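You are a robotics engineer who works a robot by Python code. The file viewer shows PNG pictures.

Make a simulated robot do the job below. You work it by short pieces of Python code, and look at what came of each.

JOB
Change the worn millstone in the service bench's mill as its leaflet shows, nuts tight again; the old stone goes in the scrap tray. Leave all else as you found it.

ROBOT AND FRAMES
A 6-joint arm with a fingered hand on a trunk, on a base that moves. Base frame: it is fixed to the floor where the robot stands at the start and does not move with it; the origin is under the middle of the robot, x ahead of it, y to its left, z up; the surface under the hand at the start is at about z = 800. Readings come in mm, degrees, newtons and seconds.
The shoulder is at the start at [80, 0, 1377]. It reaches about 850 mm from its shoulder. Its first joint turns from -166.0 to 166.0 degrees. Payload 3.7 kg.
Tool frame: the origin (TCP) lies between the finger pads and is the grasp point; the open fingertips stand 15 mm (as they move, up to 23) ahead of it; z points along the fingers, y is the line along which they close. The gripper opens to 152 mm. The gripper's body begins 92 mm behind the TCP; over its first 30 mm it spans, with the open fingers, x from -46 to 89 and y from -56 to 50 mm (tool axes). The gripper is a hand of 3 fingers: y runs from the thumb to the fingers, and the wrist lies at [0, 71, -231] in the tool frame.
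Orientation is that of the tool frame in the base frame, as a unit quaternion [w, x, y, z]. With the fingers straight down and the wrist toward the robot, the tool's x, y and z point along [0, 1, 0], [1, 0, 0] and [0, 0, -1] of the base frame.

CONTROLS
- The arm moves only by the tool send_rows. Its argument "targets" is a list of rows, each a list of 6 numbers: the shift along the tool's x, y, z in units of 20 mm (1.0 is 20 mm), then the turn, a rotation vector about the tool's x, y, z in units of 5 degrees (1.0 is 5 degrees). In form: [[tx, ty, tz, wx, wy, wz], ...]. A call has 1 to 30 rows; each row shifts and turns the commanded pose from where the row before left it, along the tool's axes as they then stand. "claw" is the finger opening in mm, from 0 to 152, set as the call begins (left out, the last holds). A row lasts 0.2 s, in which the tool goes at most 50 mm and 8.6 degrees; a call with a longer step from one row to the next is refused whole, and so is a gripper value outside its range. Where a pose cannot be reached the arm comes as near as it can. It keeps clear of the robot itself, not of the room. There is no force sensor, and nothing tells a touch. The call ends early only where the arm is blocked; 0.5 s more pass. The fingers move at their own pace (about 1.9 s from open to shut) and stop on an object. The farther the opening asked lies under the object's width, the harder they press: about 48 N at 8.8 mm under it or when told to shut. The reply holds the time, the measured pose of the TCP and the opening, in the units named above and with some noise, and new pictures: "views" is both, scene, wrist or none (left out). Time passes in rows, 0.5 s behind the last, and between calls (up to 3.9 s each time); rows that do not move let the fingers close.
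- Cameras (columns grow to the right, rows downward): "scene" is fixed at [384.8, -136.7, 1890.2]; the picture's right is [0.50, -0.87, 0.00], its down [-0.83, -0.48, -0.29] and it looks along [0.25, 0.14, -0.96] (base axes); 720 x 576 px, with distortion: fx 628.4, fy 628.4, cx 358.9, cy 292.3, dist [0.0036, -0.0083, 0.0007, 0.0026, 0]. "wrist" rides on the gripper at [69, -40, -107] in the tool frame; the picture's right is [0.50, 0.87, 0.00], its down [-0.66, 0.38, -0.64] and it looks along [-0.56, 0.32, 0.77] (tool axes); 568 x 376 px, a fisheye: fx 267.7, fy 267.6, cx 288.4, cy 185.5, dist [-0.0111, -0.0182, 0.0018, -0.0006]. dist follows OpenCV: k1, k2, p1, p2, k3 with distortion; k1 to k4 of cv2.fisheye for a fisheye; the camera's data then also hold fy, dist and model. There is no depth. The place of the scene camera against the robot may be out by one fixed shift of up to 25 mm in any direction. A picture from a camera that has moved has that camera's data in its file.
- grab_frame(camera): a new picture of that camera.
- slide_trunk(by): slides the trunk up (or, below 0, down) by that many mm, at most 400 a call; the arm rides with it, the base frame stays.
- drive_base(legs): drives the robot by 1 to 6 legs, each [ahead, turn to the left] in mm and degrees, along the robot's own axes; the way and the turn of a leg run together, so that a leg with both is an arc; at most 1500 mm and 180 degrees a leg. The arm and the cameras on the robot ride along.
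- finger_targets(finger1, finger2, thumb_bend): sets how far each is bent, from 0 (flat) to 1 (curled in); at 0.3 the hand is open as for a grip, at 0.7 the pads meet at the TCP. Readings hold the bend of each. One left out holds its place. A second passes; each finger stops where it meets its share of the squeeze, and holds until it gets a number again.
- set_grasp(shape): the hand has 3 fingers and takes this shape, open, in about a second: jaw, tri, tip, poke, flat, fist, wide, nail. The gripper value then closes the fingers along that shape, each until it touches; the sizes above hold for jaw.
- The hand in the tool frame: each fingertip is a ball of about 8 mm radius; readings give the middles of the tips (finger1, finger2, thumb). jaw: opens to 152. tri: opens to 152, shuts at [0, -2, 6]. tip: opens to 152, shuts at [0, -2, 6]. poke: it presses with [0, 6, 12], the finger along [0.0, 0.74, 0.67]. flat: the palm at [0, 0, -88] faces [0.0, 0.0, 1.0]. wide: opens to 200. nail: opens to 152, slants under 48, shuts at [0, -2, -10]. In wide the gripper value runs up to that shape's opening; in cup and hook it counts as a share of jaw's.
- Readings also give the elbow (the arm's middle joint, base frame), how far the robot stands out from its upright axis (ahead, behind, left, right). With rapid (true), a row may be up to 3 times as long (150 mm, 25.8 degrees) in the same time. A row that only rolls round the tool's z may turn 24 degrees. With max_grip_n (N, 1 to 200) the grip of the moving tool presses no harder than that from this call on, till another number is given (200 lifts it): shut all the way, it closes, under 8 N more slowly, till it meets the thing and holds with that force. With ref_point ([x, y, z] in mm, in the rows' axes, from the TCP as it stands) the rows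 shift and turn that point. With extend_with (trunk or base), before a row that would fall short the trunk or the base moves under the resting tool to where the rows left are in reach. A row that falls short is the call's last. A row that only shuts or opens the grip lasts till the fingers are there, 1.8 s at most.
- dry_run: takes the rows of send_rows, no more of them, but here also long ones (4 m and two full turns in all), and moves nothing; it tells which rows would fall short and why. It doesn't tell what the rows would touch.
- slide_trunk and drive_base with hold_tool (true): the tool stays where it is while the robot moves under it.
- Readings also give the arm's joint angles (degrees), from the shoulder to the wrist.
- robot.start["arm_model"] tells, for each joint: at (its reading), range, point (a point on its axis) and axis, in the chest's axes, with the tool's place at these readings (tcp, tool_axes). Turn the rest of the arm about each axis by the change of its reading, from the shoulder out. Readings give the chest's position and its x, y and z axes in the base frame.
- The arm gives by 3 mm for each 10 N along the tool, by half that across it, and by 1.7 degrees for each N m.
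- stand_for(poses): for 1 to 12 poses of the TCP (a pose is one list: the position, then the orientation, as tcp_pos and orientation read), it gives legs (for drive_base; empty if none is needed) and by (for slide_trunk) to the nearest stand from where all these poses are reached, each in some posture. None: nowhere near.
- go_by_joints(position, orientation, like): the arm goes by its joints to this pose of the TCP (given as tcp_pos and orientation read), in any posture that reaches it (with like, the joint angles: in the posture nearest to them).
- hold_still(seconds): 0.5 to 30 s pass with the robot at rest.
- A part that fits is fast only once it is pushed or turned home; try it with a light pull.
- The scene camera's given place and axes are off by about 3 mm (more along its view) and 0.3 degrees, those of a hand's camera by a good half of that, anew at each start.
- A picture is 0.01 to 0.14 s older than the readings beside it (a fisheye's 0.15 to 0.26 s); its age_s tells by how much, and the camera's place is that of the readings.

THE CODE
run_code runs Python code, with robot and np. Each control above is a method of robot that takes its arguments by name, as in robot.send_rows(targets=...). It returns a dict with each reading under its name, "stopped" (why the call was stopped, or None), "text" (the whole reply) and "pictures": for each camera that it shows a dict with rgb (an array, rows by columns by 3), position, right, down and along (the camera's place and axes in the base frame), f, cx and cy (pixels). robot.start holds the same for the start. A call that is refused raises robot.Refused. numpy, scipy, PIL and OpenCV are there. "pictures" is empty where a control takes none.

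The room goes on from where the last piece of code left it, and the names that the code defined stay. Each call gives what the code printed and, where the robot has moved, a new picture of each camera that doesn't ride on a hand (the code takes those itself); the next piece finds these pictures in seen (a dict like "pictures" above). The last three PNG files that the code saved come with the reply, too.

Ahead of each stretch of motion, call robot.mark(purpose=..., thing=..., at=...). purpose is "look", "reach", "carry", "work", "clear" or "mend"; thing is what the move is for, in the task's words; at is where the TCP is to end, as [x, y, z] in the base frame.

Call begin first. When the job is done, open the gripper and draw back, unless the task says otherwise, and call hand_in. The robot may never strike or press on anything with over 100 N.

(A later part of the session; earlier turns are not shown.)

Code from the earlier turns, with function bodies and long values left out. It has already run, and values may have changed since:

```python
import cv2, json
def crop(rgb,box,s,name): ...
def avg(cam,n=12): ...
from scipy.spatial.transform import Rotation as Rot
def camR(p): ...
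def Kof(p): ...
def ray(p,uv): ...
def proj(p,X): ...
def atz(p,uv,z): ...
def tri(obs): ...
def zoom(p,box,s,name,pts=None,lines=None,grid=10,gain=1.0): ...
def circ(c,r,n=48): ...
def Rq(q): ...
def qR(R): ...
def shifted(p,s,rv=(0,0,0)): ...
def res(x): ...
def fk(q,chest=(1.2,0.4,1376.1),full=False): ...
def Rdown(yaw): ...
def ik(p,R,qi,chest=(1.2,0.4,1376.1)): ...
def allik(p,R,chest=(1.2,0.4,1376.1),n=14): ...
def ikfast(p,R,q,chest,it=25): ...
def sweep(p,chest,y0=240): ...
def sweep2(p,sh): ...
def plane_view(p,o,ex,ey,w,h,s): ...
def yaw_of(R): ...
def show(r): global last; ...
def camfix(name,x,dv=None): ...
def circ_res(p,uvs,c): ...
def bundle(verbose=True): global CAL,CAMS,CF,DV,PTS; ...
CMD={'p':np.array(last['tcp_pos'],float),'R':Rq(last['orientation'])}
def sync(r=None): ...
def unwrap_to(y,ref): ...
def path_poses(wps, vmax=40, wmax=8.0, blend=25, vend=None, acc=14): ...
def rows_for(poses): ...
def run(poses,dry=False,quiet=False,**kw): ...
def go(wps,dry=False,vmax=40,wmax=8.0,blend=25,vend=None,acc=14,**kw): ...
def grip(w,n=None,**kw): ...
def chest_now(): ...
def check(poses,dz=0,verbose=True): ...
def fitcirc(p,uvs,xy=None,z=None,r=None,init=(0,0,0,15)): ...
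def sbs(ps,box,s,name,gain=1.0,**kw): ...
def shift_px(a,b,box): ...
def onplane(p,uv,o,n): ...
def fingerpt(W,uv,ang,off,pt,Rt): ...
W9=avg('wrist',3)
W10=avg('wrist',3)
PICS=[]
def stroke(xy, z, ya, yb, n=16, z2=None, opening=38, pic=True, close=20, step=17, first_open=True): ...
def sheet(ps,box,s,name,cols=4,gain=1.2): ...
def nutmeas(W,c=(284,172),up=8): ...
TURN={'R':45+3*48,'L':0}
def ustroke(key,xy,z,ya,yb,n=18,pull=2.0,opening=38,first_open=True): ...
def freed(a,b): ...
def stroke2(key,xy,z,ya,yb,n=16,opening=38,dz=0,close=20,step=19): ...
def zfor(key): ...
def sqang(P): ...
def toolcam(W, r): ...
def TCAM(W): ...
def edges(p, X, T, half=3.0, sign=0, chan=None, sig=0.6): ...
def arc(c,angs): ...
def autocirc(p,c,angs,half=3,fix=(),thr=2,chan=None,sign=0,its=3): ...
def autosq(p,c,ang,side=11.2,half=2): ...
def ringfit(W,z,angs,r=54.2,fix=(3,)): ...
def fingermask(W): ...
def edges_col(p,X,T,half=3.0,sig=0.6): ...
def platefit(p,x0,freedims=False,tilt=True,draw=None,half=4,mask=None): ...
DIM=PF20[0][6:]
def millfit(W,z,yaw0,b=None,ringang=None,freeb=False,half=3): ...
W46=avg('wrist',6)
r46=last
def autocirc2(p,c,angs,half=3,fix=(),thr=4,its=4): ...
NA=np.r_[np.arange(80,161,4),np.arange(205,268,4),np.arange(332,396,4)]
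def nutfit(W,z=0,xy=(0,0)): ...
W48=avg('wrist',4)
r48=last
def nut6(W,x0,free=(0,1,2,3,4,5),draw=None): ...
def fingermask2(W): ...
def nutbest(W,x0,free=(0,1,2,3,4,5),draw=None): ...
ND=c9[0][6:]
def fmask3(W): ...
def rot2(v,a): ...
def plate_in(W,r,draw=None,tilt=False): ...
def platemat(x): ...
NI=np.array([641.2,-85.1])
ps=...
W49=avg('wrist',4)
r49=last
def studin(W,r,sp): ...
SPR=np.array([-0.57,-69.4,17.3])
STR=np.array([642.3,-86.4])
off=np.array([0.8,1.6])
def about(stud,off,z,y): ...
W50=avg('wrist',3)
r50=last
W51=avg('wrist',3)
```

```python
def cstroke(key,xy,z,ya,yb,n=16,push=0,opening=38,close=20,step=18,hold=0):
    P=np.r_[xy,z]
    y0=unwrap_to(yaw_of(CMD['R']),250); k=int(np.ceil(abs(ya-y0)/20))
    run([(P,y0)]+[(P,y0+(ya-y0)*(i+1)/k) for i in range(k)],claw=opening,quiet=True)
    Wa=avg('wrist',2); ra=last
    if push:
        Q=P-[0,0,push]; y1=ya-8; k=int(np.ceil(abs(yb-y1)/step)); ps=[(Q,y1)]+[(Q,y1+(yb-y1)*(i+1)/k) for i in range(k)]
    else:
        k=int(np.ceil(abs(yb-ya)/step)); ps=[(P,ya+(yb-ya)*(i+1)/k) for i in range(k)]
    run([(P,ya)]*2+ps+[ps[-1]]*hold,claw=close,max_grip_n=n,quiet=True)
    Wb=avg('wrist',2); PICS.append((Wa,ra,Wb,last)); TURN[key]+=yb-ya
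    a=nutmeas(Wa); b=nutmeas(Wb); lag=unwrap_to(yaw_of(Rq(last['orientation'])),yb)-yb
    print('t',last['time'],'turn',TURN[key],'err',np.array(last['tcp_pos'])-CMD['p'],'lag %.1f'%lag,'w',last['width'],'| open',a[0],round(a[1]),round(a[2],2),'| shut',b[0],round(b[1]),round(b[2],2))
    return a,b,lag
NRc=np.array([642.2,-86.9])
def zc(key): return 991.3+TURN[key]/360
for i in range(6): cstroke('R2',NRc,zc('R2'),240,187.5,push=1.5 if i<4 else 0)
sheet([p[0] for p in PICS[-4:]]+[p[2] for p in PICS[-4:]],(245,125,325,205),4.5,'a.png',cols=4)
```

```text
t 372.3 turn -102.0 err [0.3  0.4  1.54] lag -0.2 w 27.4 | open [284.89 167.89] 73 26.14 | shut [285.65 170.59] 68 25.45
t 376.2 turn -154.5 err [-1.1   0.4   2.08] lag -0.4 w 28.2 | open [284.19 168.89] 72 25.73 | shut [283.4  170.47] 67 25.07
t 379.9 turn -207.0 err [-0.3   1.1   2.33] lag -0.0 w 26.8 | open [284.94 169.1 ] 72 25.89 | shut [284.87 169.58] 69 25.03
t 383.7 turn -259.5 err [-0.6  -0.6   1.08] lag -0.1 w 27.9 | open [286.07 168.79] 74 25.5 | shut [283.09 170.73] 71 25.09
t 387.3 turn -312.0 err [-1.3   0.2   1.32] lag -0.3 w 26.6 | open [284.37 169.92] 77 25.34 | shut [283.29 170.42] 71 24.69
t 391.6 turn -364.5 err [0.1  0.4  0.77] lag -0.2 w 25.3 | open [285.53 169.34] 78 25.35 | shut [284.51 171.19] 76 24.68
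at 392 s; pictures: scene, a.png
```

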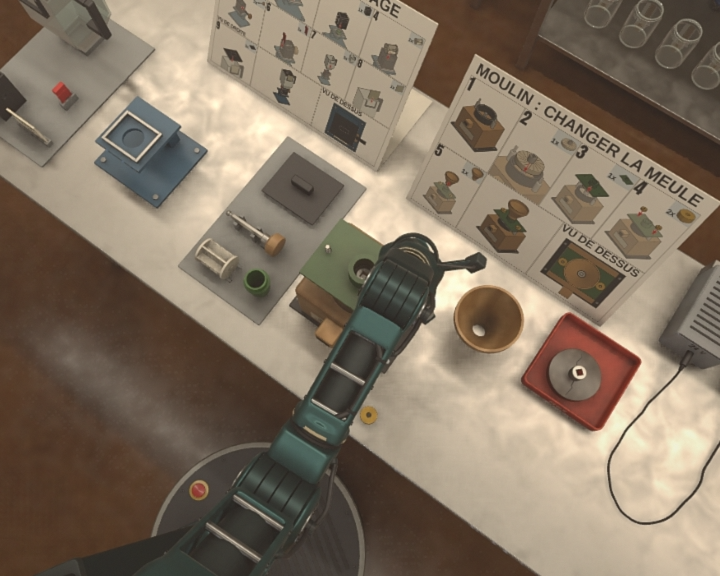

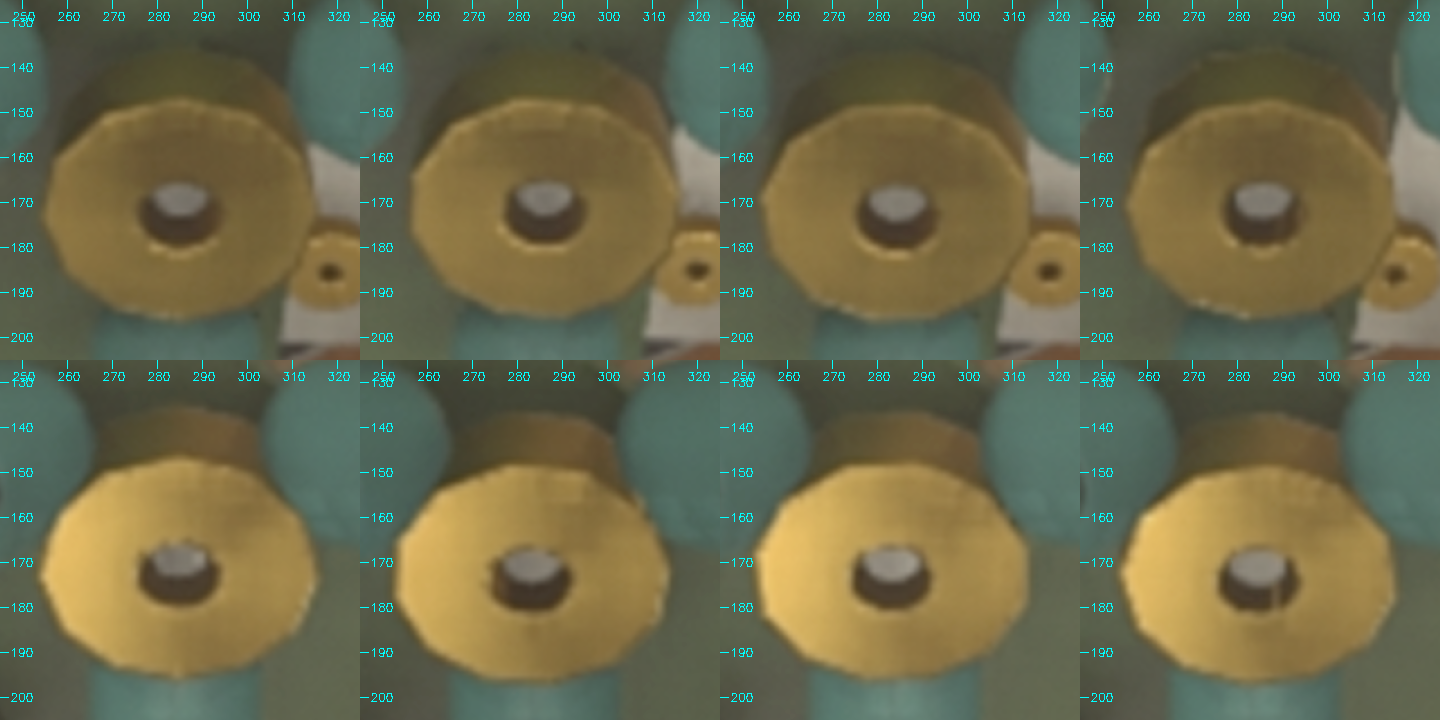

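```python
def phase(W):
    t=TCAM(W); c=autocirc2(t,(0,0,0,14.9),NA,half=4,fix=(3,))[0]
    ang=np.r_[np.arange(78,163,2),np.arange(200,275,2),np.arange(325,400,2)]
    X,T=arc(c,ang); E,s=edges_col(t,X,T,2.0); P=atz(t,E,c[2])[:,:2]-c[:2]; ok=s>4
    a=np.arctan2(P[ok,1],P[ok,0]); r=np.hypot(*P[ok].T)
    best=None
    for ph in np.arange(0,30,0.5):
        m=np.cos(np.pi/12)/np.cos((a-np.radians(ph))%(np.pi/6)-np.pi/12)
        A=np.c_[m,np.cos(a),np.sin(a),np.cos(2*a),np.sin(2*a)]; w=np.ones(len(a))
        for i in range(3):
            x=np.linalg.lstsq(A*w[:,None],r*w,rcond=None)[0]; e=r-A@x; w=1/np.sqrt(np.maximum(np.abs(e),0.08))
        v=np.mean(np.minimum(np.abs(e),0.4))
        if best is None or v<best[0]: best=(v,ph)
    return best[1]
def slip(k=-1): 
    d=phase(PICS[k][2])-phase(PICS[k][0]); return (d+15)%30-15
print([slip(k) for k in range(-6,0)])
def zc(key): return max(991.0+TURN[key]/360,987.0)
for i in range(21):
    a,b,lag=cstroke('R2',NRc,zc('R2'),240,187.5); s=slip(); print('   slip',s)
    if abs(s)>8 or lag>0.8: break
sheet([p[0] for p in PICS[-4:]]+[p[2] for p in PICS[-4:]],(245,125,325,205),4.5,'a.png',cols=4)
```

```text
[np.float64(-0.5), np.float64(-1.0), np.float64(-0.5), np.float64(-1.0), np.float64(0.0), np.float64(-0.5)]
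t 395.8 turn -417.0 err [-0.3  -1.7  -0.59] lag 0.0 w 25.9 | open [285.47 169.13] 83 25.46 | shut [284.46 172.57] 80 24.52
   slip 0.0
t 400.1 turn -469.5 err [0.1  0.2  0.86] lag 0.0 w 24.8 | open [283.97 170.21] 84 25.26 | shut [285.75 170.71] 82 24.58
   slip -2.0
t 404.5 turn -522.0 err [-1.6  0.6 -0.4] lag -0.1 w 26.8 | open [284.3 169.6] 84 25.09 | shut [285.66 170.57] 81 24.59
   slip -1.5
t 409.1 turn -574.5 err [-0.3   0.3   0.65] lag -0.1 w 24.5 | open [285.31 171.69] 86 24.93 | shut [286.02 170.64] 86 24.44
   slip 2.5
t 413.3 turn -627.0 err [-1.3 -0.1 -0.2] lag -0.1 w 26.5 | open [283.39 169.58] 88 24.8 | shut [282.66 170.47] 87 24.05
   slip -2.5
t 417.4 turn -679.5 err [-0.9   0.6   0.44] lag -0.3 w 28.0 | open [284.83 168.96] 93 24.6 | shut [283.38 171.11] 91 24.16
   slip -1.5
t 421.8 turn -732.0 err [-0.9   0.1  -0.11] lag -0.0 w 26.7 | open [283.43 169.93] 93 24.51 | shut [284.1  172.64] 95 23.89
   slip -3.0
t 426.6 turn -784.5 err [0.1  0.6  1.53] lag -0.2 w 27.2 | open [285.34 168.8 ] 96 24.38 | shut [284.83 171.47] 93 23.74
   slip -0.5
t 431.8 turn -837.0 err [-0.3   1.    0.18] lag -0.1 w 26.2 | open [284.34 168.31] 96 23.92 | shut [285.04 171.29] 96 23.65
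   slip 0.5
t 436.2 turn -889.5 err [-2.2   1.   -0.27] lag -0.1 w 26.6 | open [283.42 169.69] 102 24.25 | shut [284.4  171.05] 97 23.61
   slip -3.0
t 440.8 turn -942.0 err [-1.1  -0.1   0.07] lag -0.1 w 27.3 | open [284.7  170.75] 103 24.09 | shut [283.99 171.05] 98 23.38
   slip -1.5
t 445.3 turn -994.5 err [-1.6   1.2   1.02] lag -0.2 w 27.1 | open [284.37 170.14] 103 23.71 | shut [282.14 170.13] 101 23.18
   slip -1.5
t 449.6 turn -1047.0 err [-1.6  -1.1  -0.54] lag -0.2 w 27.6 | open [283.32 170.89] 104 23.71 | shut [282.56 172.33] 100 22.93
   slip -5.5
t 453.8 turn -1099.5 err [0.9  0.6  0.71] lag 0.2 w 27.3 | open [285.29 170.88] 100 23.35 | shut [284.25 172.47] 99 22.45
   slip -1.5
t 458.2 turn -1152.0 err [-0.5   0.6   0.25] lag -0.2 w 26.6 | open [285.09 171.7 ] 100 22.82 | shut [284.36 172.66] 102 22.21
   slip 1.5
t 462.5 turn -1204.5 err [-0.7  0.2 -1.1] lag -0.1 w 26.2 | open [283.8  171.37] 101 22.78 | shut [285.38 173.08] 101 22.28
   slip -2.0
t 466.9 turn -1257.0 err [-0.6  -0.1   0.35] lag 0.2 w 27.6 | open [284.75 172.28] 99 22.58 | shut [284.24 171.1 ] 104 22.32
   slip 3.5
t 470.6 turn -1309.5 err [-1.3  -0.4   1.69] lag -0.5 w 25.5 | open [282.69 170.92] 97 22.4 | shut [283.19 171.16] 102 21.98
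   slip -4.0
t 475.0 turn -1362.0 err [-1.2  -0.8  -0.06] lag -0.1 w 28.5 | open [283.6  171.72] 100 22.13 | shut [282.8  172.35] 106 21.96
   slip -6.5
t 479.2 turn -1414.5 err [-0.9  -1.7   1.98] lag -0.5 w 26.9 | open [284.69 171.24] 101 22.0 | shut [283.58 172.73] 103 21.36
   slip -1.0
t 484.2 turn -1467.0 err [-0.4  -0.4   2.03] lag 0.0 w 26.9 | open [284.05 171.01] 101 21.93 | shut [284.51 172.21] 105 21.21
   slip 0.5
at 484 s; pictures: scene, a.png
```

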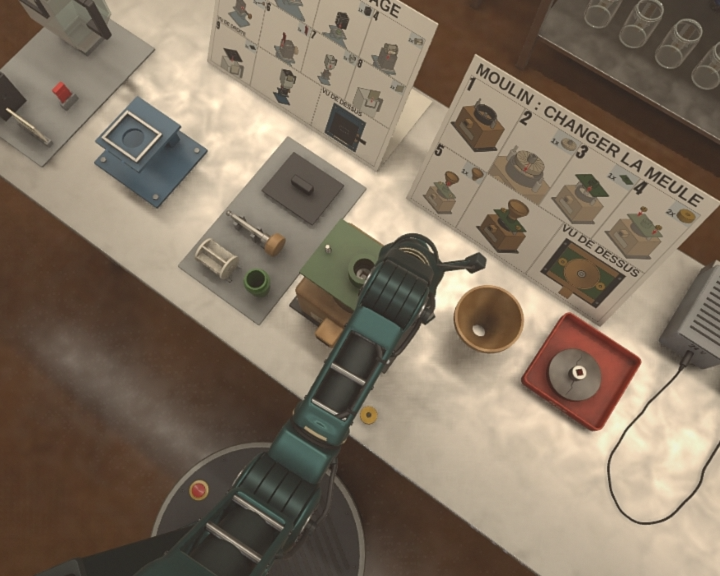

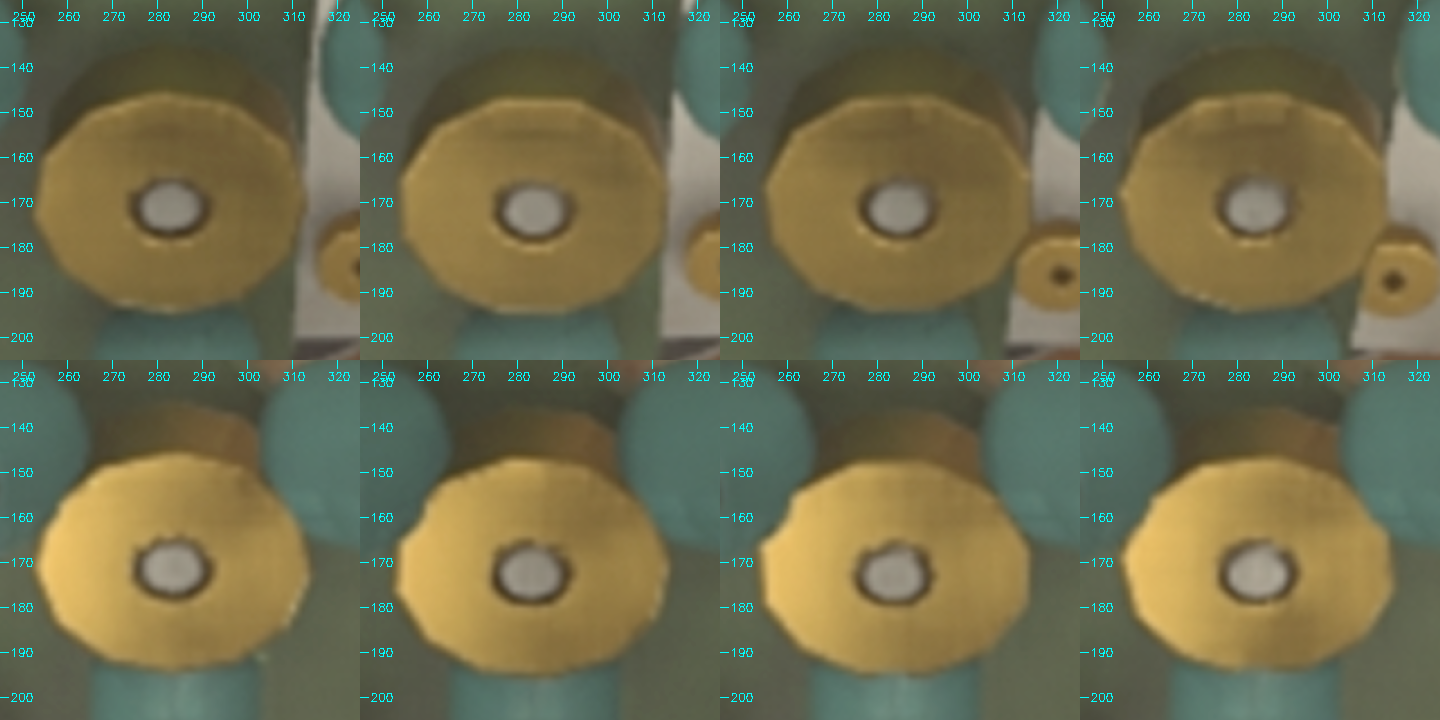

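```python
NRc=np.array([642.0,-87.0])
for i in range(4):
    a,b,lag=cstroke('R2',NRc,987.0,240,187.5,n=28,close=18,step=13,hold=1); s=slip(); print('   slip',s,phase(PICS[-1][0]),phase(PICS[-1][2]))
    if abs(s)>6.5 or lag>0.45: break
sheet([p[0] for p in PICS[-4:]]+[p[2] for p in PICS[-4:]],(245,125,325,205),4.5,'a.png',cols=4)
```

```text
t 489.4 turn -1519.5 err [-0.1 -1.9  1.8] lag -0.1 w 25.1 | open [285.7  169.03] 102 21.73 | shut [283.28 174.39] 109 21.01
   slip 3.0 0.5 3.5
t 493.9 turn -1572.0 err [ 0.1 -2.8  0.4] lag 0.1 w 25.2 | open [284.38 170.8 ] 102 21.59 | shut [282.28 175.05] 105 20.76
   slip 7.5 14.0 21.5
at 494 s; pictures: scene, a.png
```

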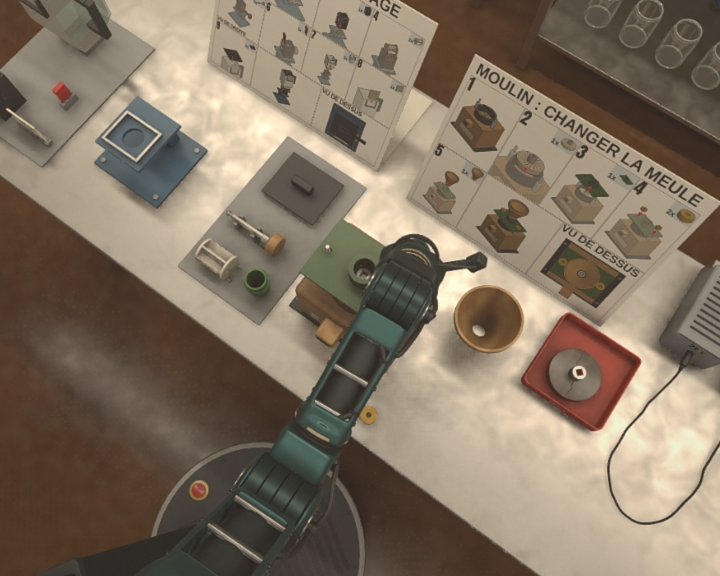

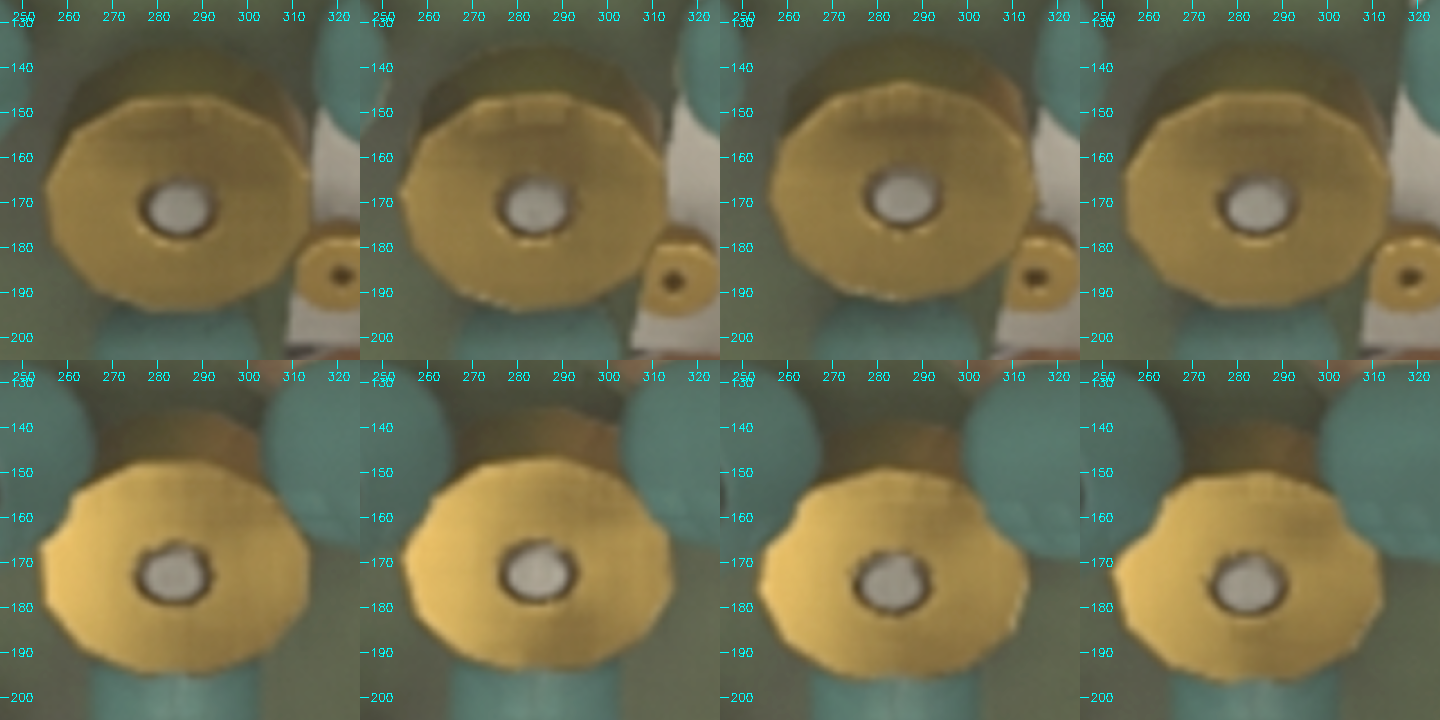

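```python
def firm(key,xy,z,ya,yb,n=45):
    P=np.r_[xy,z]; y0=unwrap_to(yaw_of(CMD['R']),250); k=max(1,int(np.ceil(abs(ya-y0)/20)))
    run([(P,y0)]+[(P,y0+(ya-y0)*(i+1)/k) for i in range(k)]+[(P,ya)],claw=38,quiet=True)
    Wa=avg('wrist',4); ra=last; k=int(np.ceil(abs(yb-ya)/6))
    run([(P,ya)]*3+[(P,ya+(yb-ya)*(i+1)/k) for i in range(k)]+[(P,yb)],claw=17,max_grip_n=n,quiet=True)
    Wb=avg('wrist',4); PICS.append((Wa,ra,Wb,last)); TURN[key]+=yb-ya
    pa,pb=phase(Wa),phase(Wb); ha,hb=yaw_of(Rq(ra['orientation'])),yaw_of(Rq(last['orientation']))
    print('t',last['time'],'hand',round(ha,1),round(hb,1),'lag %.1f'%(hb-yb),'phase',pa,pb,'world',round((pa+ha)%30,1),round((pb+hb)%30,1),'err',np.array(last['tcp_pos'])-CMD['p'],nutmeas(Wa),nutmeas(Wb),last['fingertips'])
firm('R2',NRc,986.8,222,202)
sbs([PICS[-1][0],PICS[-1][2],W9],(245,120,325,205),5.5,'a.png',gain=1.3)
```

```text
t 497.5 hand 221.9 202.7 lag 0.7 phase 25.0 23.5 world 6.9 16.2 err [-2.4  0.4 -0.3] (array([283.49, 170.39]), np.float64(106.703125), np.float64(21.90498210101876)) (array([281.03, 171.76]), np.float64(112.140625), np.float64(21.643701544119125)) [[16.5, 9.5, 5.3], [-15.3, 9.9, 4.1], [-0.2, -19.7, 5.5]]
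at 498 s; pictures: scene, a.png
```

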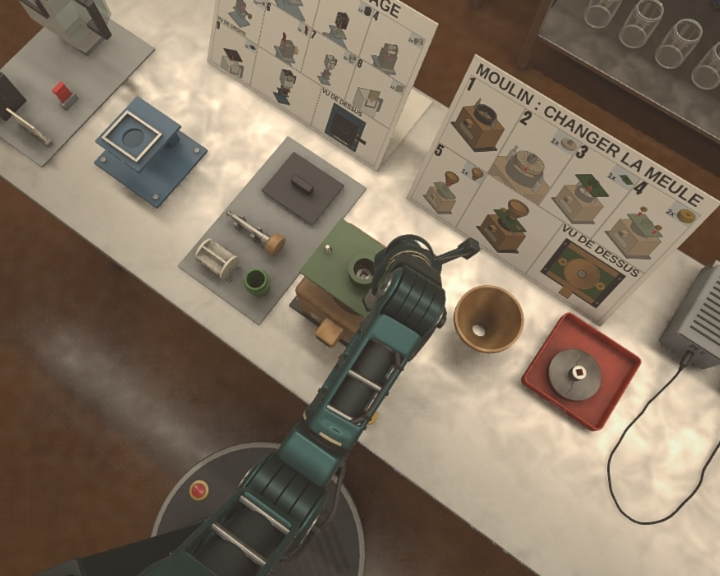

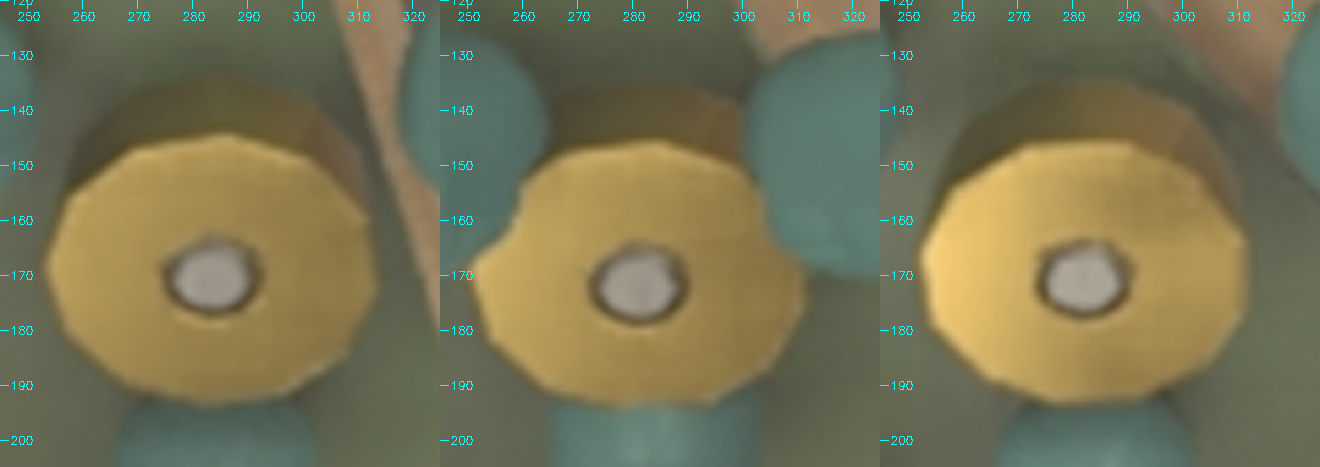

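```python
firm('R2',NRc,986.6,226,202)
sbs([PICS[-1][0],PICS[-1][2],W9],(245,120,325,205),5.5,'a.png',gain=1.3)
```

```text
t 501.3 hand 225.8 202.7 lag 0.7 phase 3.0 10.0 world 18.8 2.7 err [ 1.5 -1.8  1.4] (array([283.4 , 173.27]), np.float64(100.375), np.float64(21.66236268012807)) (array([282.72, 176.3 ]), np.float64(104.71875), np.float64(20.653077306347797)) [[15.0, 7.7, 4.9], [-17.6, 10.9, 4.9], [0.0, -17.3, 5.0]]
at 501 s; pictures: scene, a.png
```

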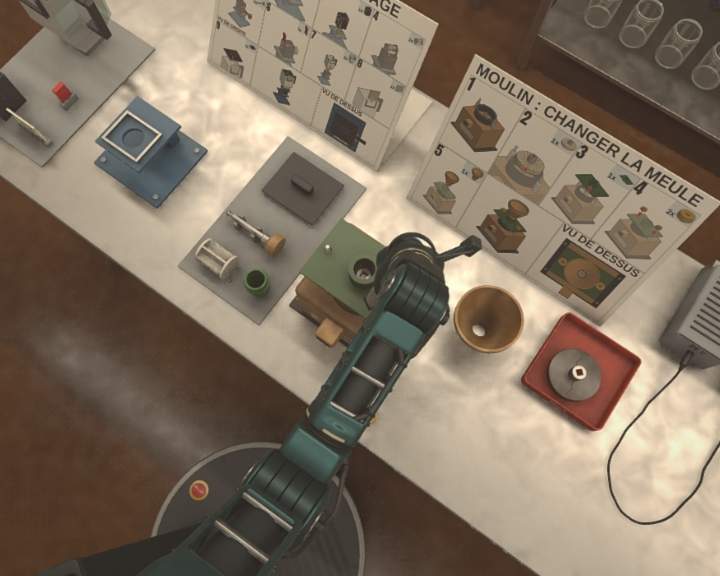

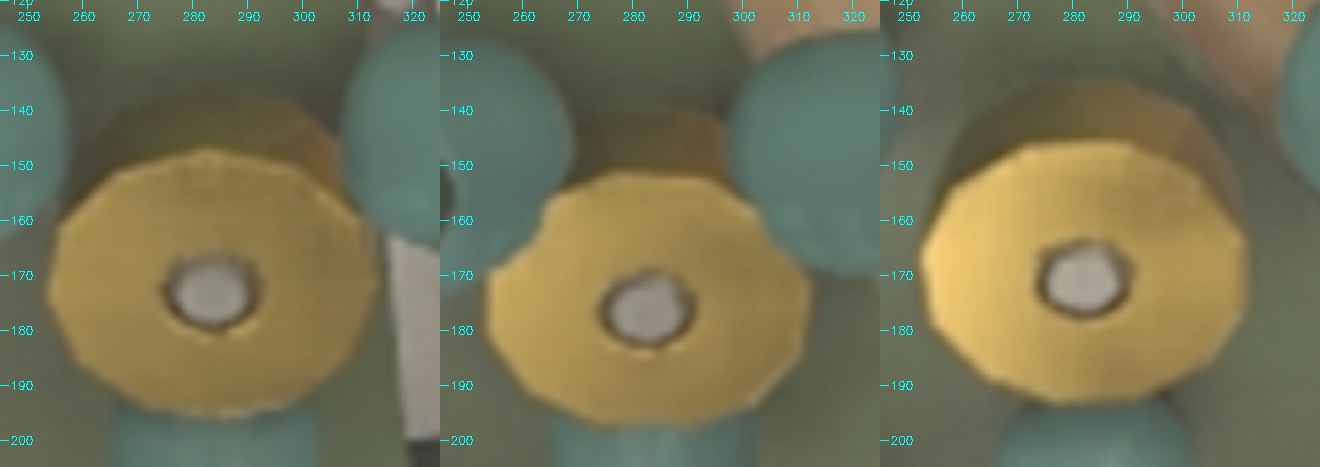

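```python
def more(key,xy,z,yb):
    P=np.r_[xy,z]; ya=unwrap_to(yaw_of(CMD['R']),250); k=int(np.ceil(abs(yb-ya)/5))
    run([(P,ya+(yb-ya)*(i+1)/k) for i in range(k)]+[(P,yb)],quiet=True); TURN[key]+=yb-ya
    Wb=avg('wrist',5); pb=phase(Wb); hb=yaw_of(Rq(last['orientation']))
    print('t',last['time'],'hand',round(hb,1),'lag %.1f'%(hb-yb),'phase',pb,'world',round((pb+hb)%30,1),'err',np.array(last['tcp_pos'])-CMD['p'],nutmeas(Wb),last['fingertips'],last['width'])
    return Wb
Wm=more('R2',NRc,986.6,188)
sbs([PICS[-1][2],Wm,W10],(225,110,345,215),3.8,'a.png',gain=1.3)
```

```text
t 502.2 hand 188.9 lag 0.9 phase 13.0 world 21.9 err [ 0.5 -3.9  2.2] (array([281.86, 177.18]), np.float64(101.578125), np.float64(20.46138334487003)) [[14.3, 8.7, 5.3], [-19.6, 10.7, 5.2], [0.0, -17.3, 5.0]] 24.7
at 502 s; pictures: scene, a.png
```

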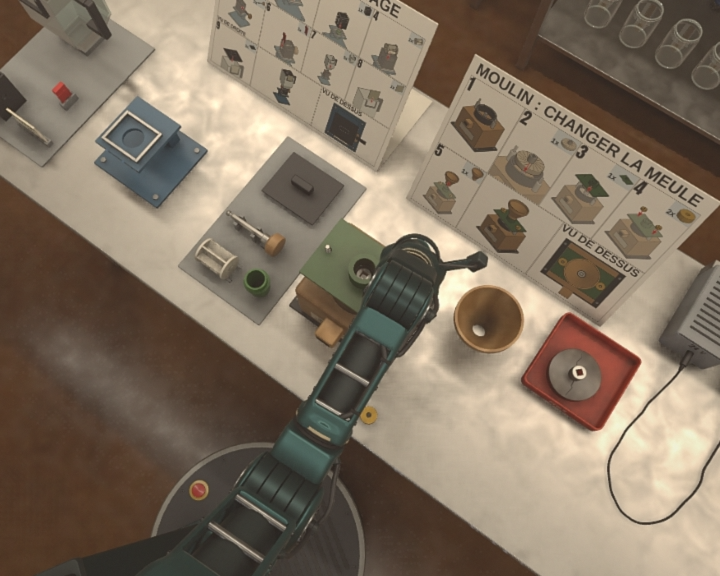

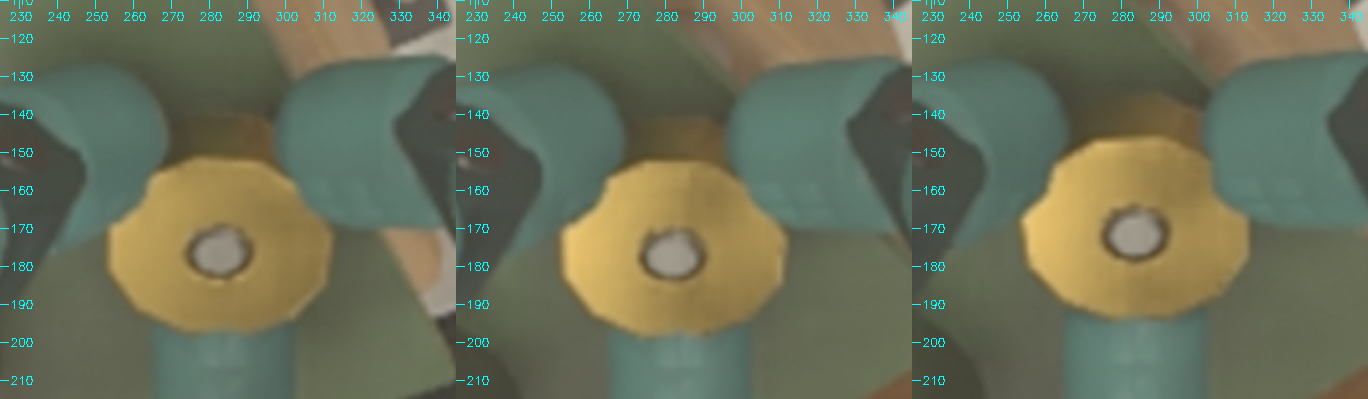

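```python
firm('R2',NRc,986.6,230,204)
sbs([PICS[-1][0],PICS[-1][2],W10],(225,110,345,215),3.8,'a.png',gain=1.3)
```

```text
t 506.7 hand 230.0 205.2 lag 1.2 phase 2.5 12.5 world 22.5 7.7 err [-3.5 -0.8  1.5] (array([284.2 , 172.53]), np.float64(100.125), np.float64(21.365865213126455)) (array([280.75, 168.67]), np.float64(110.265625), np.float64(21.623323599668026)) [[16.0, 8.9, 4.0], [-15.3, 9.0, 5.2], [-0.2, -20.4, 5.1]]
at 507 s; pictures: scene, a.png
```

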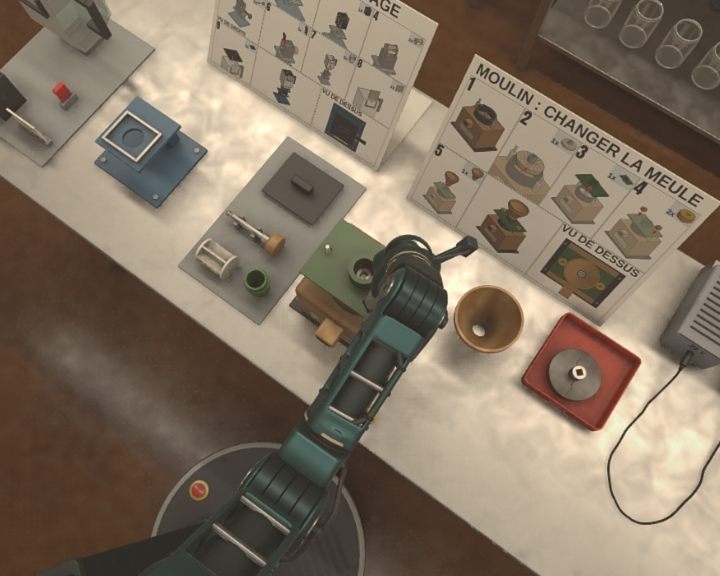

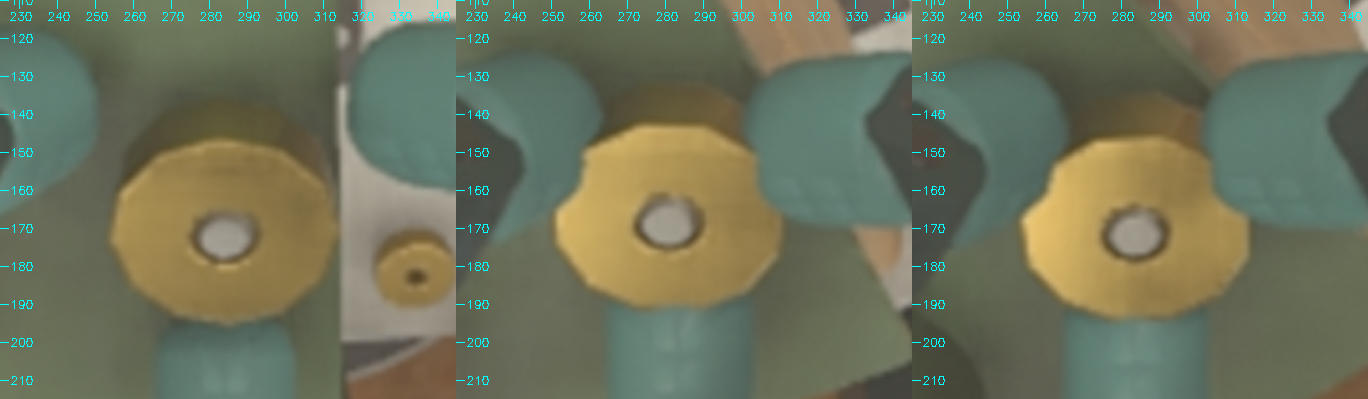

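```python
robot.mark(purpose='clear',thing='right nut',at=[642,-87,1015])
P=np.r_[NRc,986.6]
run([(P,205),(P+[0,0,1],205),(P+[0,0,8],205),(P+[0,0,24],204)],claw=42)
W52=avg('wrist',4); r52=last
robot.mark(purpose='reach',thing='left nut',at=[483,-126,815])
wp=[(630,-90,1030,203),(490,-124,1010,191),(483.5,-126.5,838,190)]
ps=path_poses(wp,blend=[12,60],vend=6); ps+=[ps[-1]]*2
o=check(ps,verbose=False); print(max(e for q,e in o),[np.round(p[0]).tolist() for p in ps])
run(ps)
W53=avg('wrist',4); r53=last
print(nutfit(W53,-24))
sbs([W52,W53],(230,100,340,200),6,'a.png',gain=1.2)
```

```text
t 508.0 pos [641.5, -87.7, 1012.0] yaw 203.8 zaxis [0.06 0.1 ] w 43.1 stop None | j [-32.9, 20.4, 0.0, 94.6, 18.2, -79.0, 154.1] chestz 1470.6
   tips [[25.3, 15.4, 5.5], [-26.6, 14.8, 5.3], [0.4, -29.6, 6.4]] [0.59, 0.59, 0.59]
   rows 4 err [-0.5 -0.7  1.4] rot [ 0.1  -0.06 -0.17]
0.012670284427332097 [[635.0, -89.0, 1022.0], [612.0, -94.0, 1027.0], [576.0, -103.0, 1022.0], [540.0, -112.0, 1017.0], [508.0, -120.0, 1001.0], [490.0, -124.0, 969.0], [487.0, -125.0, 931.0], [486.0, -126.0, 894.0], [484.0, -126.0, 862.0], [484.0, -126.0, 844.0], [484.0, -126.0, 838.0], [484.0, -126.0, 838.0], [484.0, -126.0, 838.0]]
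t 510.8 pos [481.9, -126.3, 839.5] yaw 190.1 zaxis [0.06 0.25] w 41.9 stop None | j [-24.7, -8.0, 0.0, 92.9, 19.4, -48.8, 149.3] chestz 1470.6
   tips [[25.3, 15.4, 5.5], [-25.7, 14.5, 6.5], [0.4, -29.6, 6.4]] [0.59, 0.59, 0.59]
   rows 13 err [-1.6  0.2  1.5] rot [ 0.25 -0.06  0.07]
((array([ -0.14,   2.46, -21.23,  14.6 ]), 0.22, 53), (array([  0.68,   0.97, -24.  ,  14.92]), 0.22, 53))
at 511 s; pictures: scene, a.png
```

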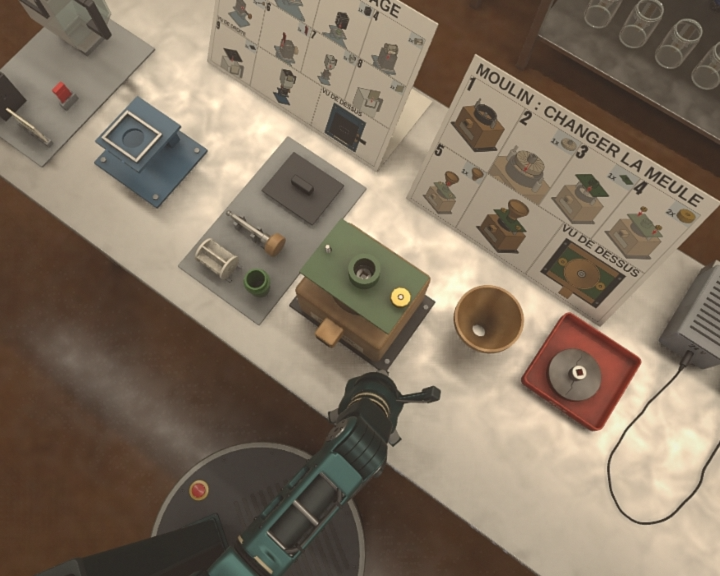

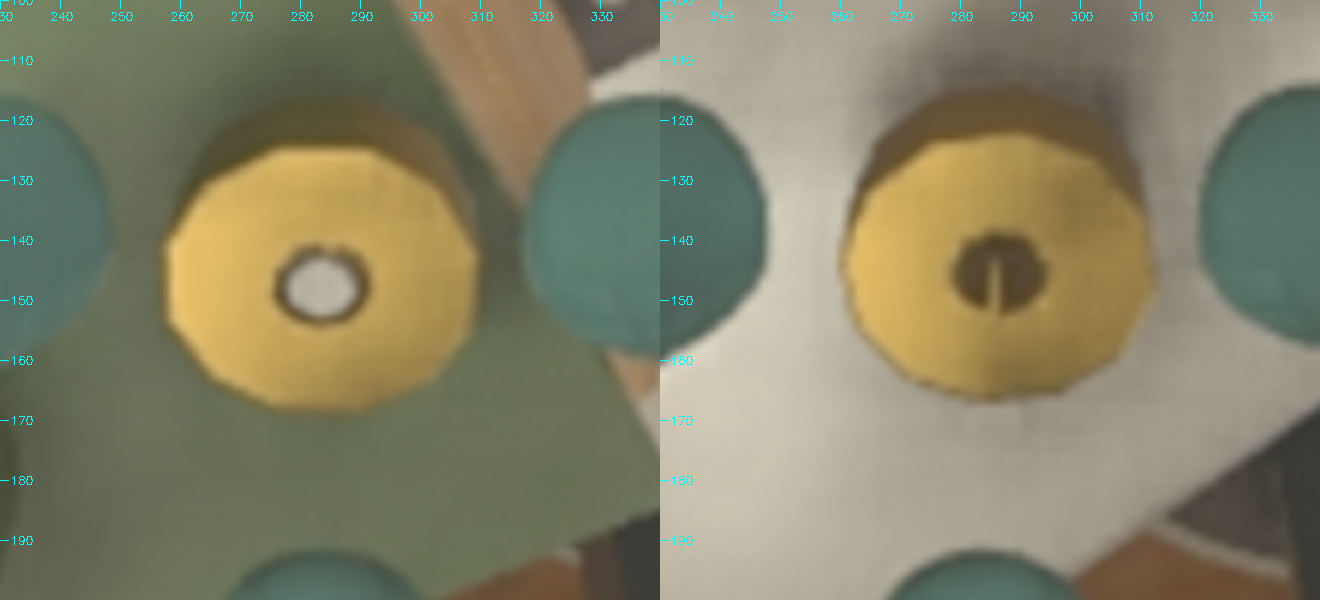

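```python
NP=np.array([483.1,-127.6])
run([(np.r_[NP,z],190) for z in (829,821,816.5,815)],claw=38)
run([(np.r_[NP,815],190)]*2,claw=20,max_grip_n=20)
W54=avg('wrist',4); r54=last
print(nutbest(W54,np.r_[0,0,0,0,0,0,ND]))
robot.mark(purpose='carry',thing='left nut',at=[656,48.3,992])
wp=[(488,-122,1010,196),(600,-15,1050,240),(656.0,48.3,1044,276)]
ps=path_poses(wp,blend=[70,50],vend=6,vmax=36,acc=10); ps+=[ps[-1]]*2
o=check(ps,verbose=False); print(max(e for q,e in o),o[-1][0],[np.round(p[0]).tolist() for p in ps])
sbs([W54],(230,110,340,220),6,'a.png',gain=1.2)
```

```text
t 512.0 pos [482.6, -126.6, 816.7] yaw 190.1 zaxis [0.06 0.25] w 37.4 stop None | j [-24.5, -6.8, 0.0, 86.8, 21.3, -44.2, 146.6] chestz 1470.6
   tips [[24.0, 13.6, 6.2], [-24.2, 14.4, 5.8], [0.0, -26.3, 5.6]] [0.6, 0.6, 0.61]
   rows 4 err [-0.5  1.   1.7] rot [ 0.25 -0.06  0.07]
t 513.4 pos [482.2, -126.5, 816.6] yaw 190.1 zaxis [0.06 0.25] w 25.7 stop None | j [-24.4, -6.9, 0.0, 86.8, 21.3, -44.2, 146.6] chestz 1470.6
   tips [[17.3, 9.6, 4.4], [-17.3, 10.1, 5.5], [0.1, -19.0, 5.8]] [0.65, 0.64, 0.64]
   rows 2 err [-0.9  1.1  1.6] rot [ 0.25 -0.06  0.07]
(array([-0.11, -0.48, -1.01, -8.62, -0.61,  0.72, 15.25, 11.09,  3.02]), 0.37, 59)
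0.010289766609610618 [  -7.42   37.6     0.     71.57   41.4  -103.68  103.63] [[483.0, -127.0, 825.0], [484.0, -127.0, 844.0], [485.0, -126.0, 874.0], [485.0, -125.0, 909.0], [486.0, -124.0, 945.0], [491.0, -119.0, 979.0], [505.0, -106.0, 1008.0], [525.0, -87.0, 1023.0], [545.0, -68.0, 1030.0], [565.0, -49.0, 1037.0], [584.0, -30.0, 1044.0], [601.0, -13.0, 1048.0], [615.0, 2.0, 1048.0], [627.0, 16.0, 1047.0], [640.0, 30.0, 1046.0], [649.0, 40.0, 1045.0], [654.0, 46.0, 1044.0], [656.0, 48.0, 1044.0], [656.0, 48.0, 1044.0], [656.0, 48.0, 1044.0]]
at 513 s; pictures: scene, a.png
```

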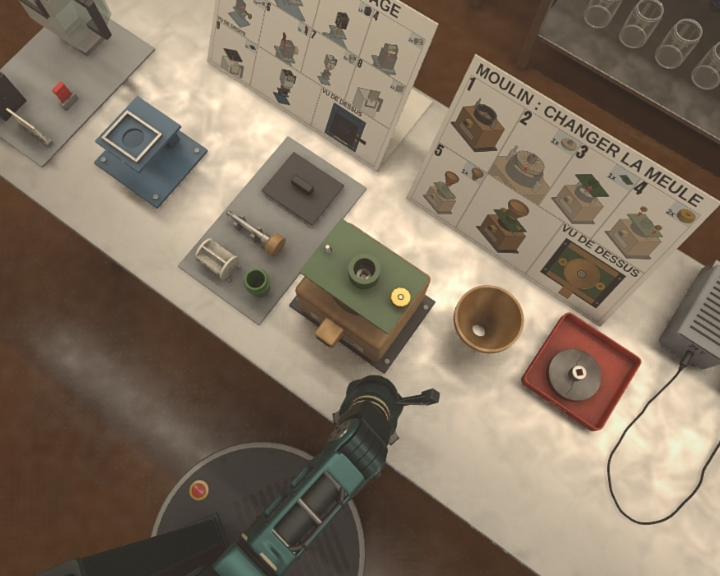

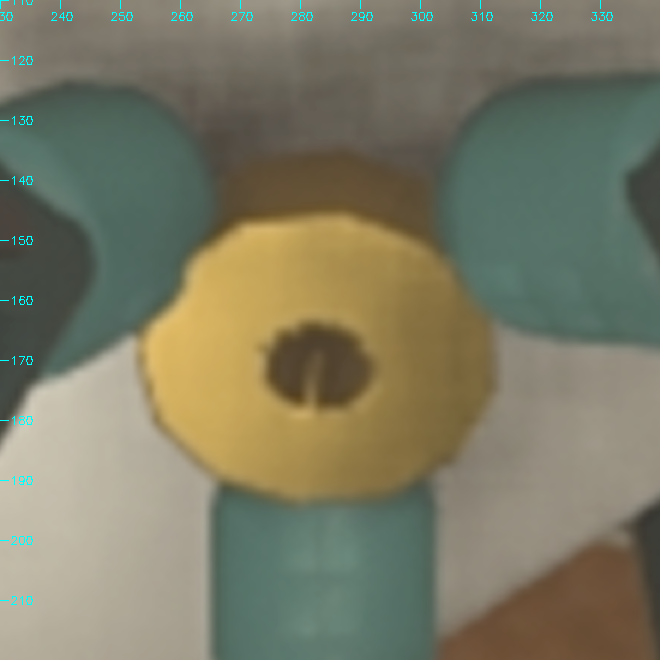

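```python
run(ps)
W55=avg('wrist',6); r55=last
zoom(W55,(220,80,350,210),8,'a.png',gain=1.2)
print(nutbest(W55,np.r_[0,0,-1,0,0,0,ND]),nutfit(W55,-1))
f55=plate_in(W55,r55,draw='b.png'); print(f55)
```

```text
t 517.8 pos [655.7, 47.8, 1045.5] yaw 275.6 zaxis [-0.01  0.23] w 25.7 stop None | j [-44.7, 37.2, 0.0, 72.7, 41.5, -104.0, 104.4] chestz 1470.6
   tips [[17.3, 9.6, 4.4], [-17.3, 10.1, 5.5], [0.1, -19.0, 5.8]] [0.65, 0.64, 0.64]
   rows 20 err [-0.3 -0.5  1.5] rot [ 0.23  0.01 -0.38]
(array([-0.13, -0.86, -1.8 , 22.11, -0.55,  0.24, 15.25, 11.09,  3.02]), 0.27, 60) ((array([-1.27,  1.11,  1.18, 14.6 ]), 0.19, 53), (array([-0.51, -0.34, -1.  , 14.91]), 0.19, 53))
(array([ 68.61, -13.51, -78.17,  78.49,   0.  ,   0.  ,  57.15,  87.39,  16.99,  29.7 ]), 0.11, 81)
at 518 s; pictures: scene, a.png, b.png
```

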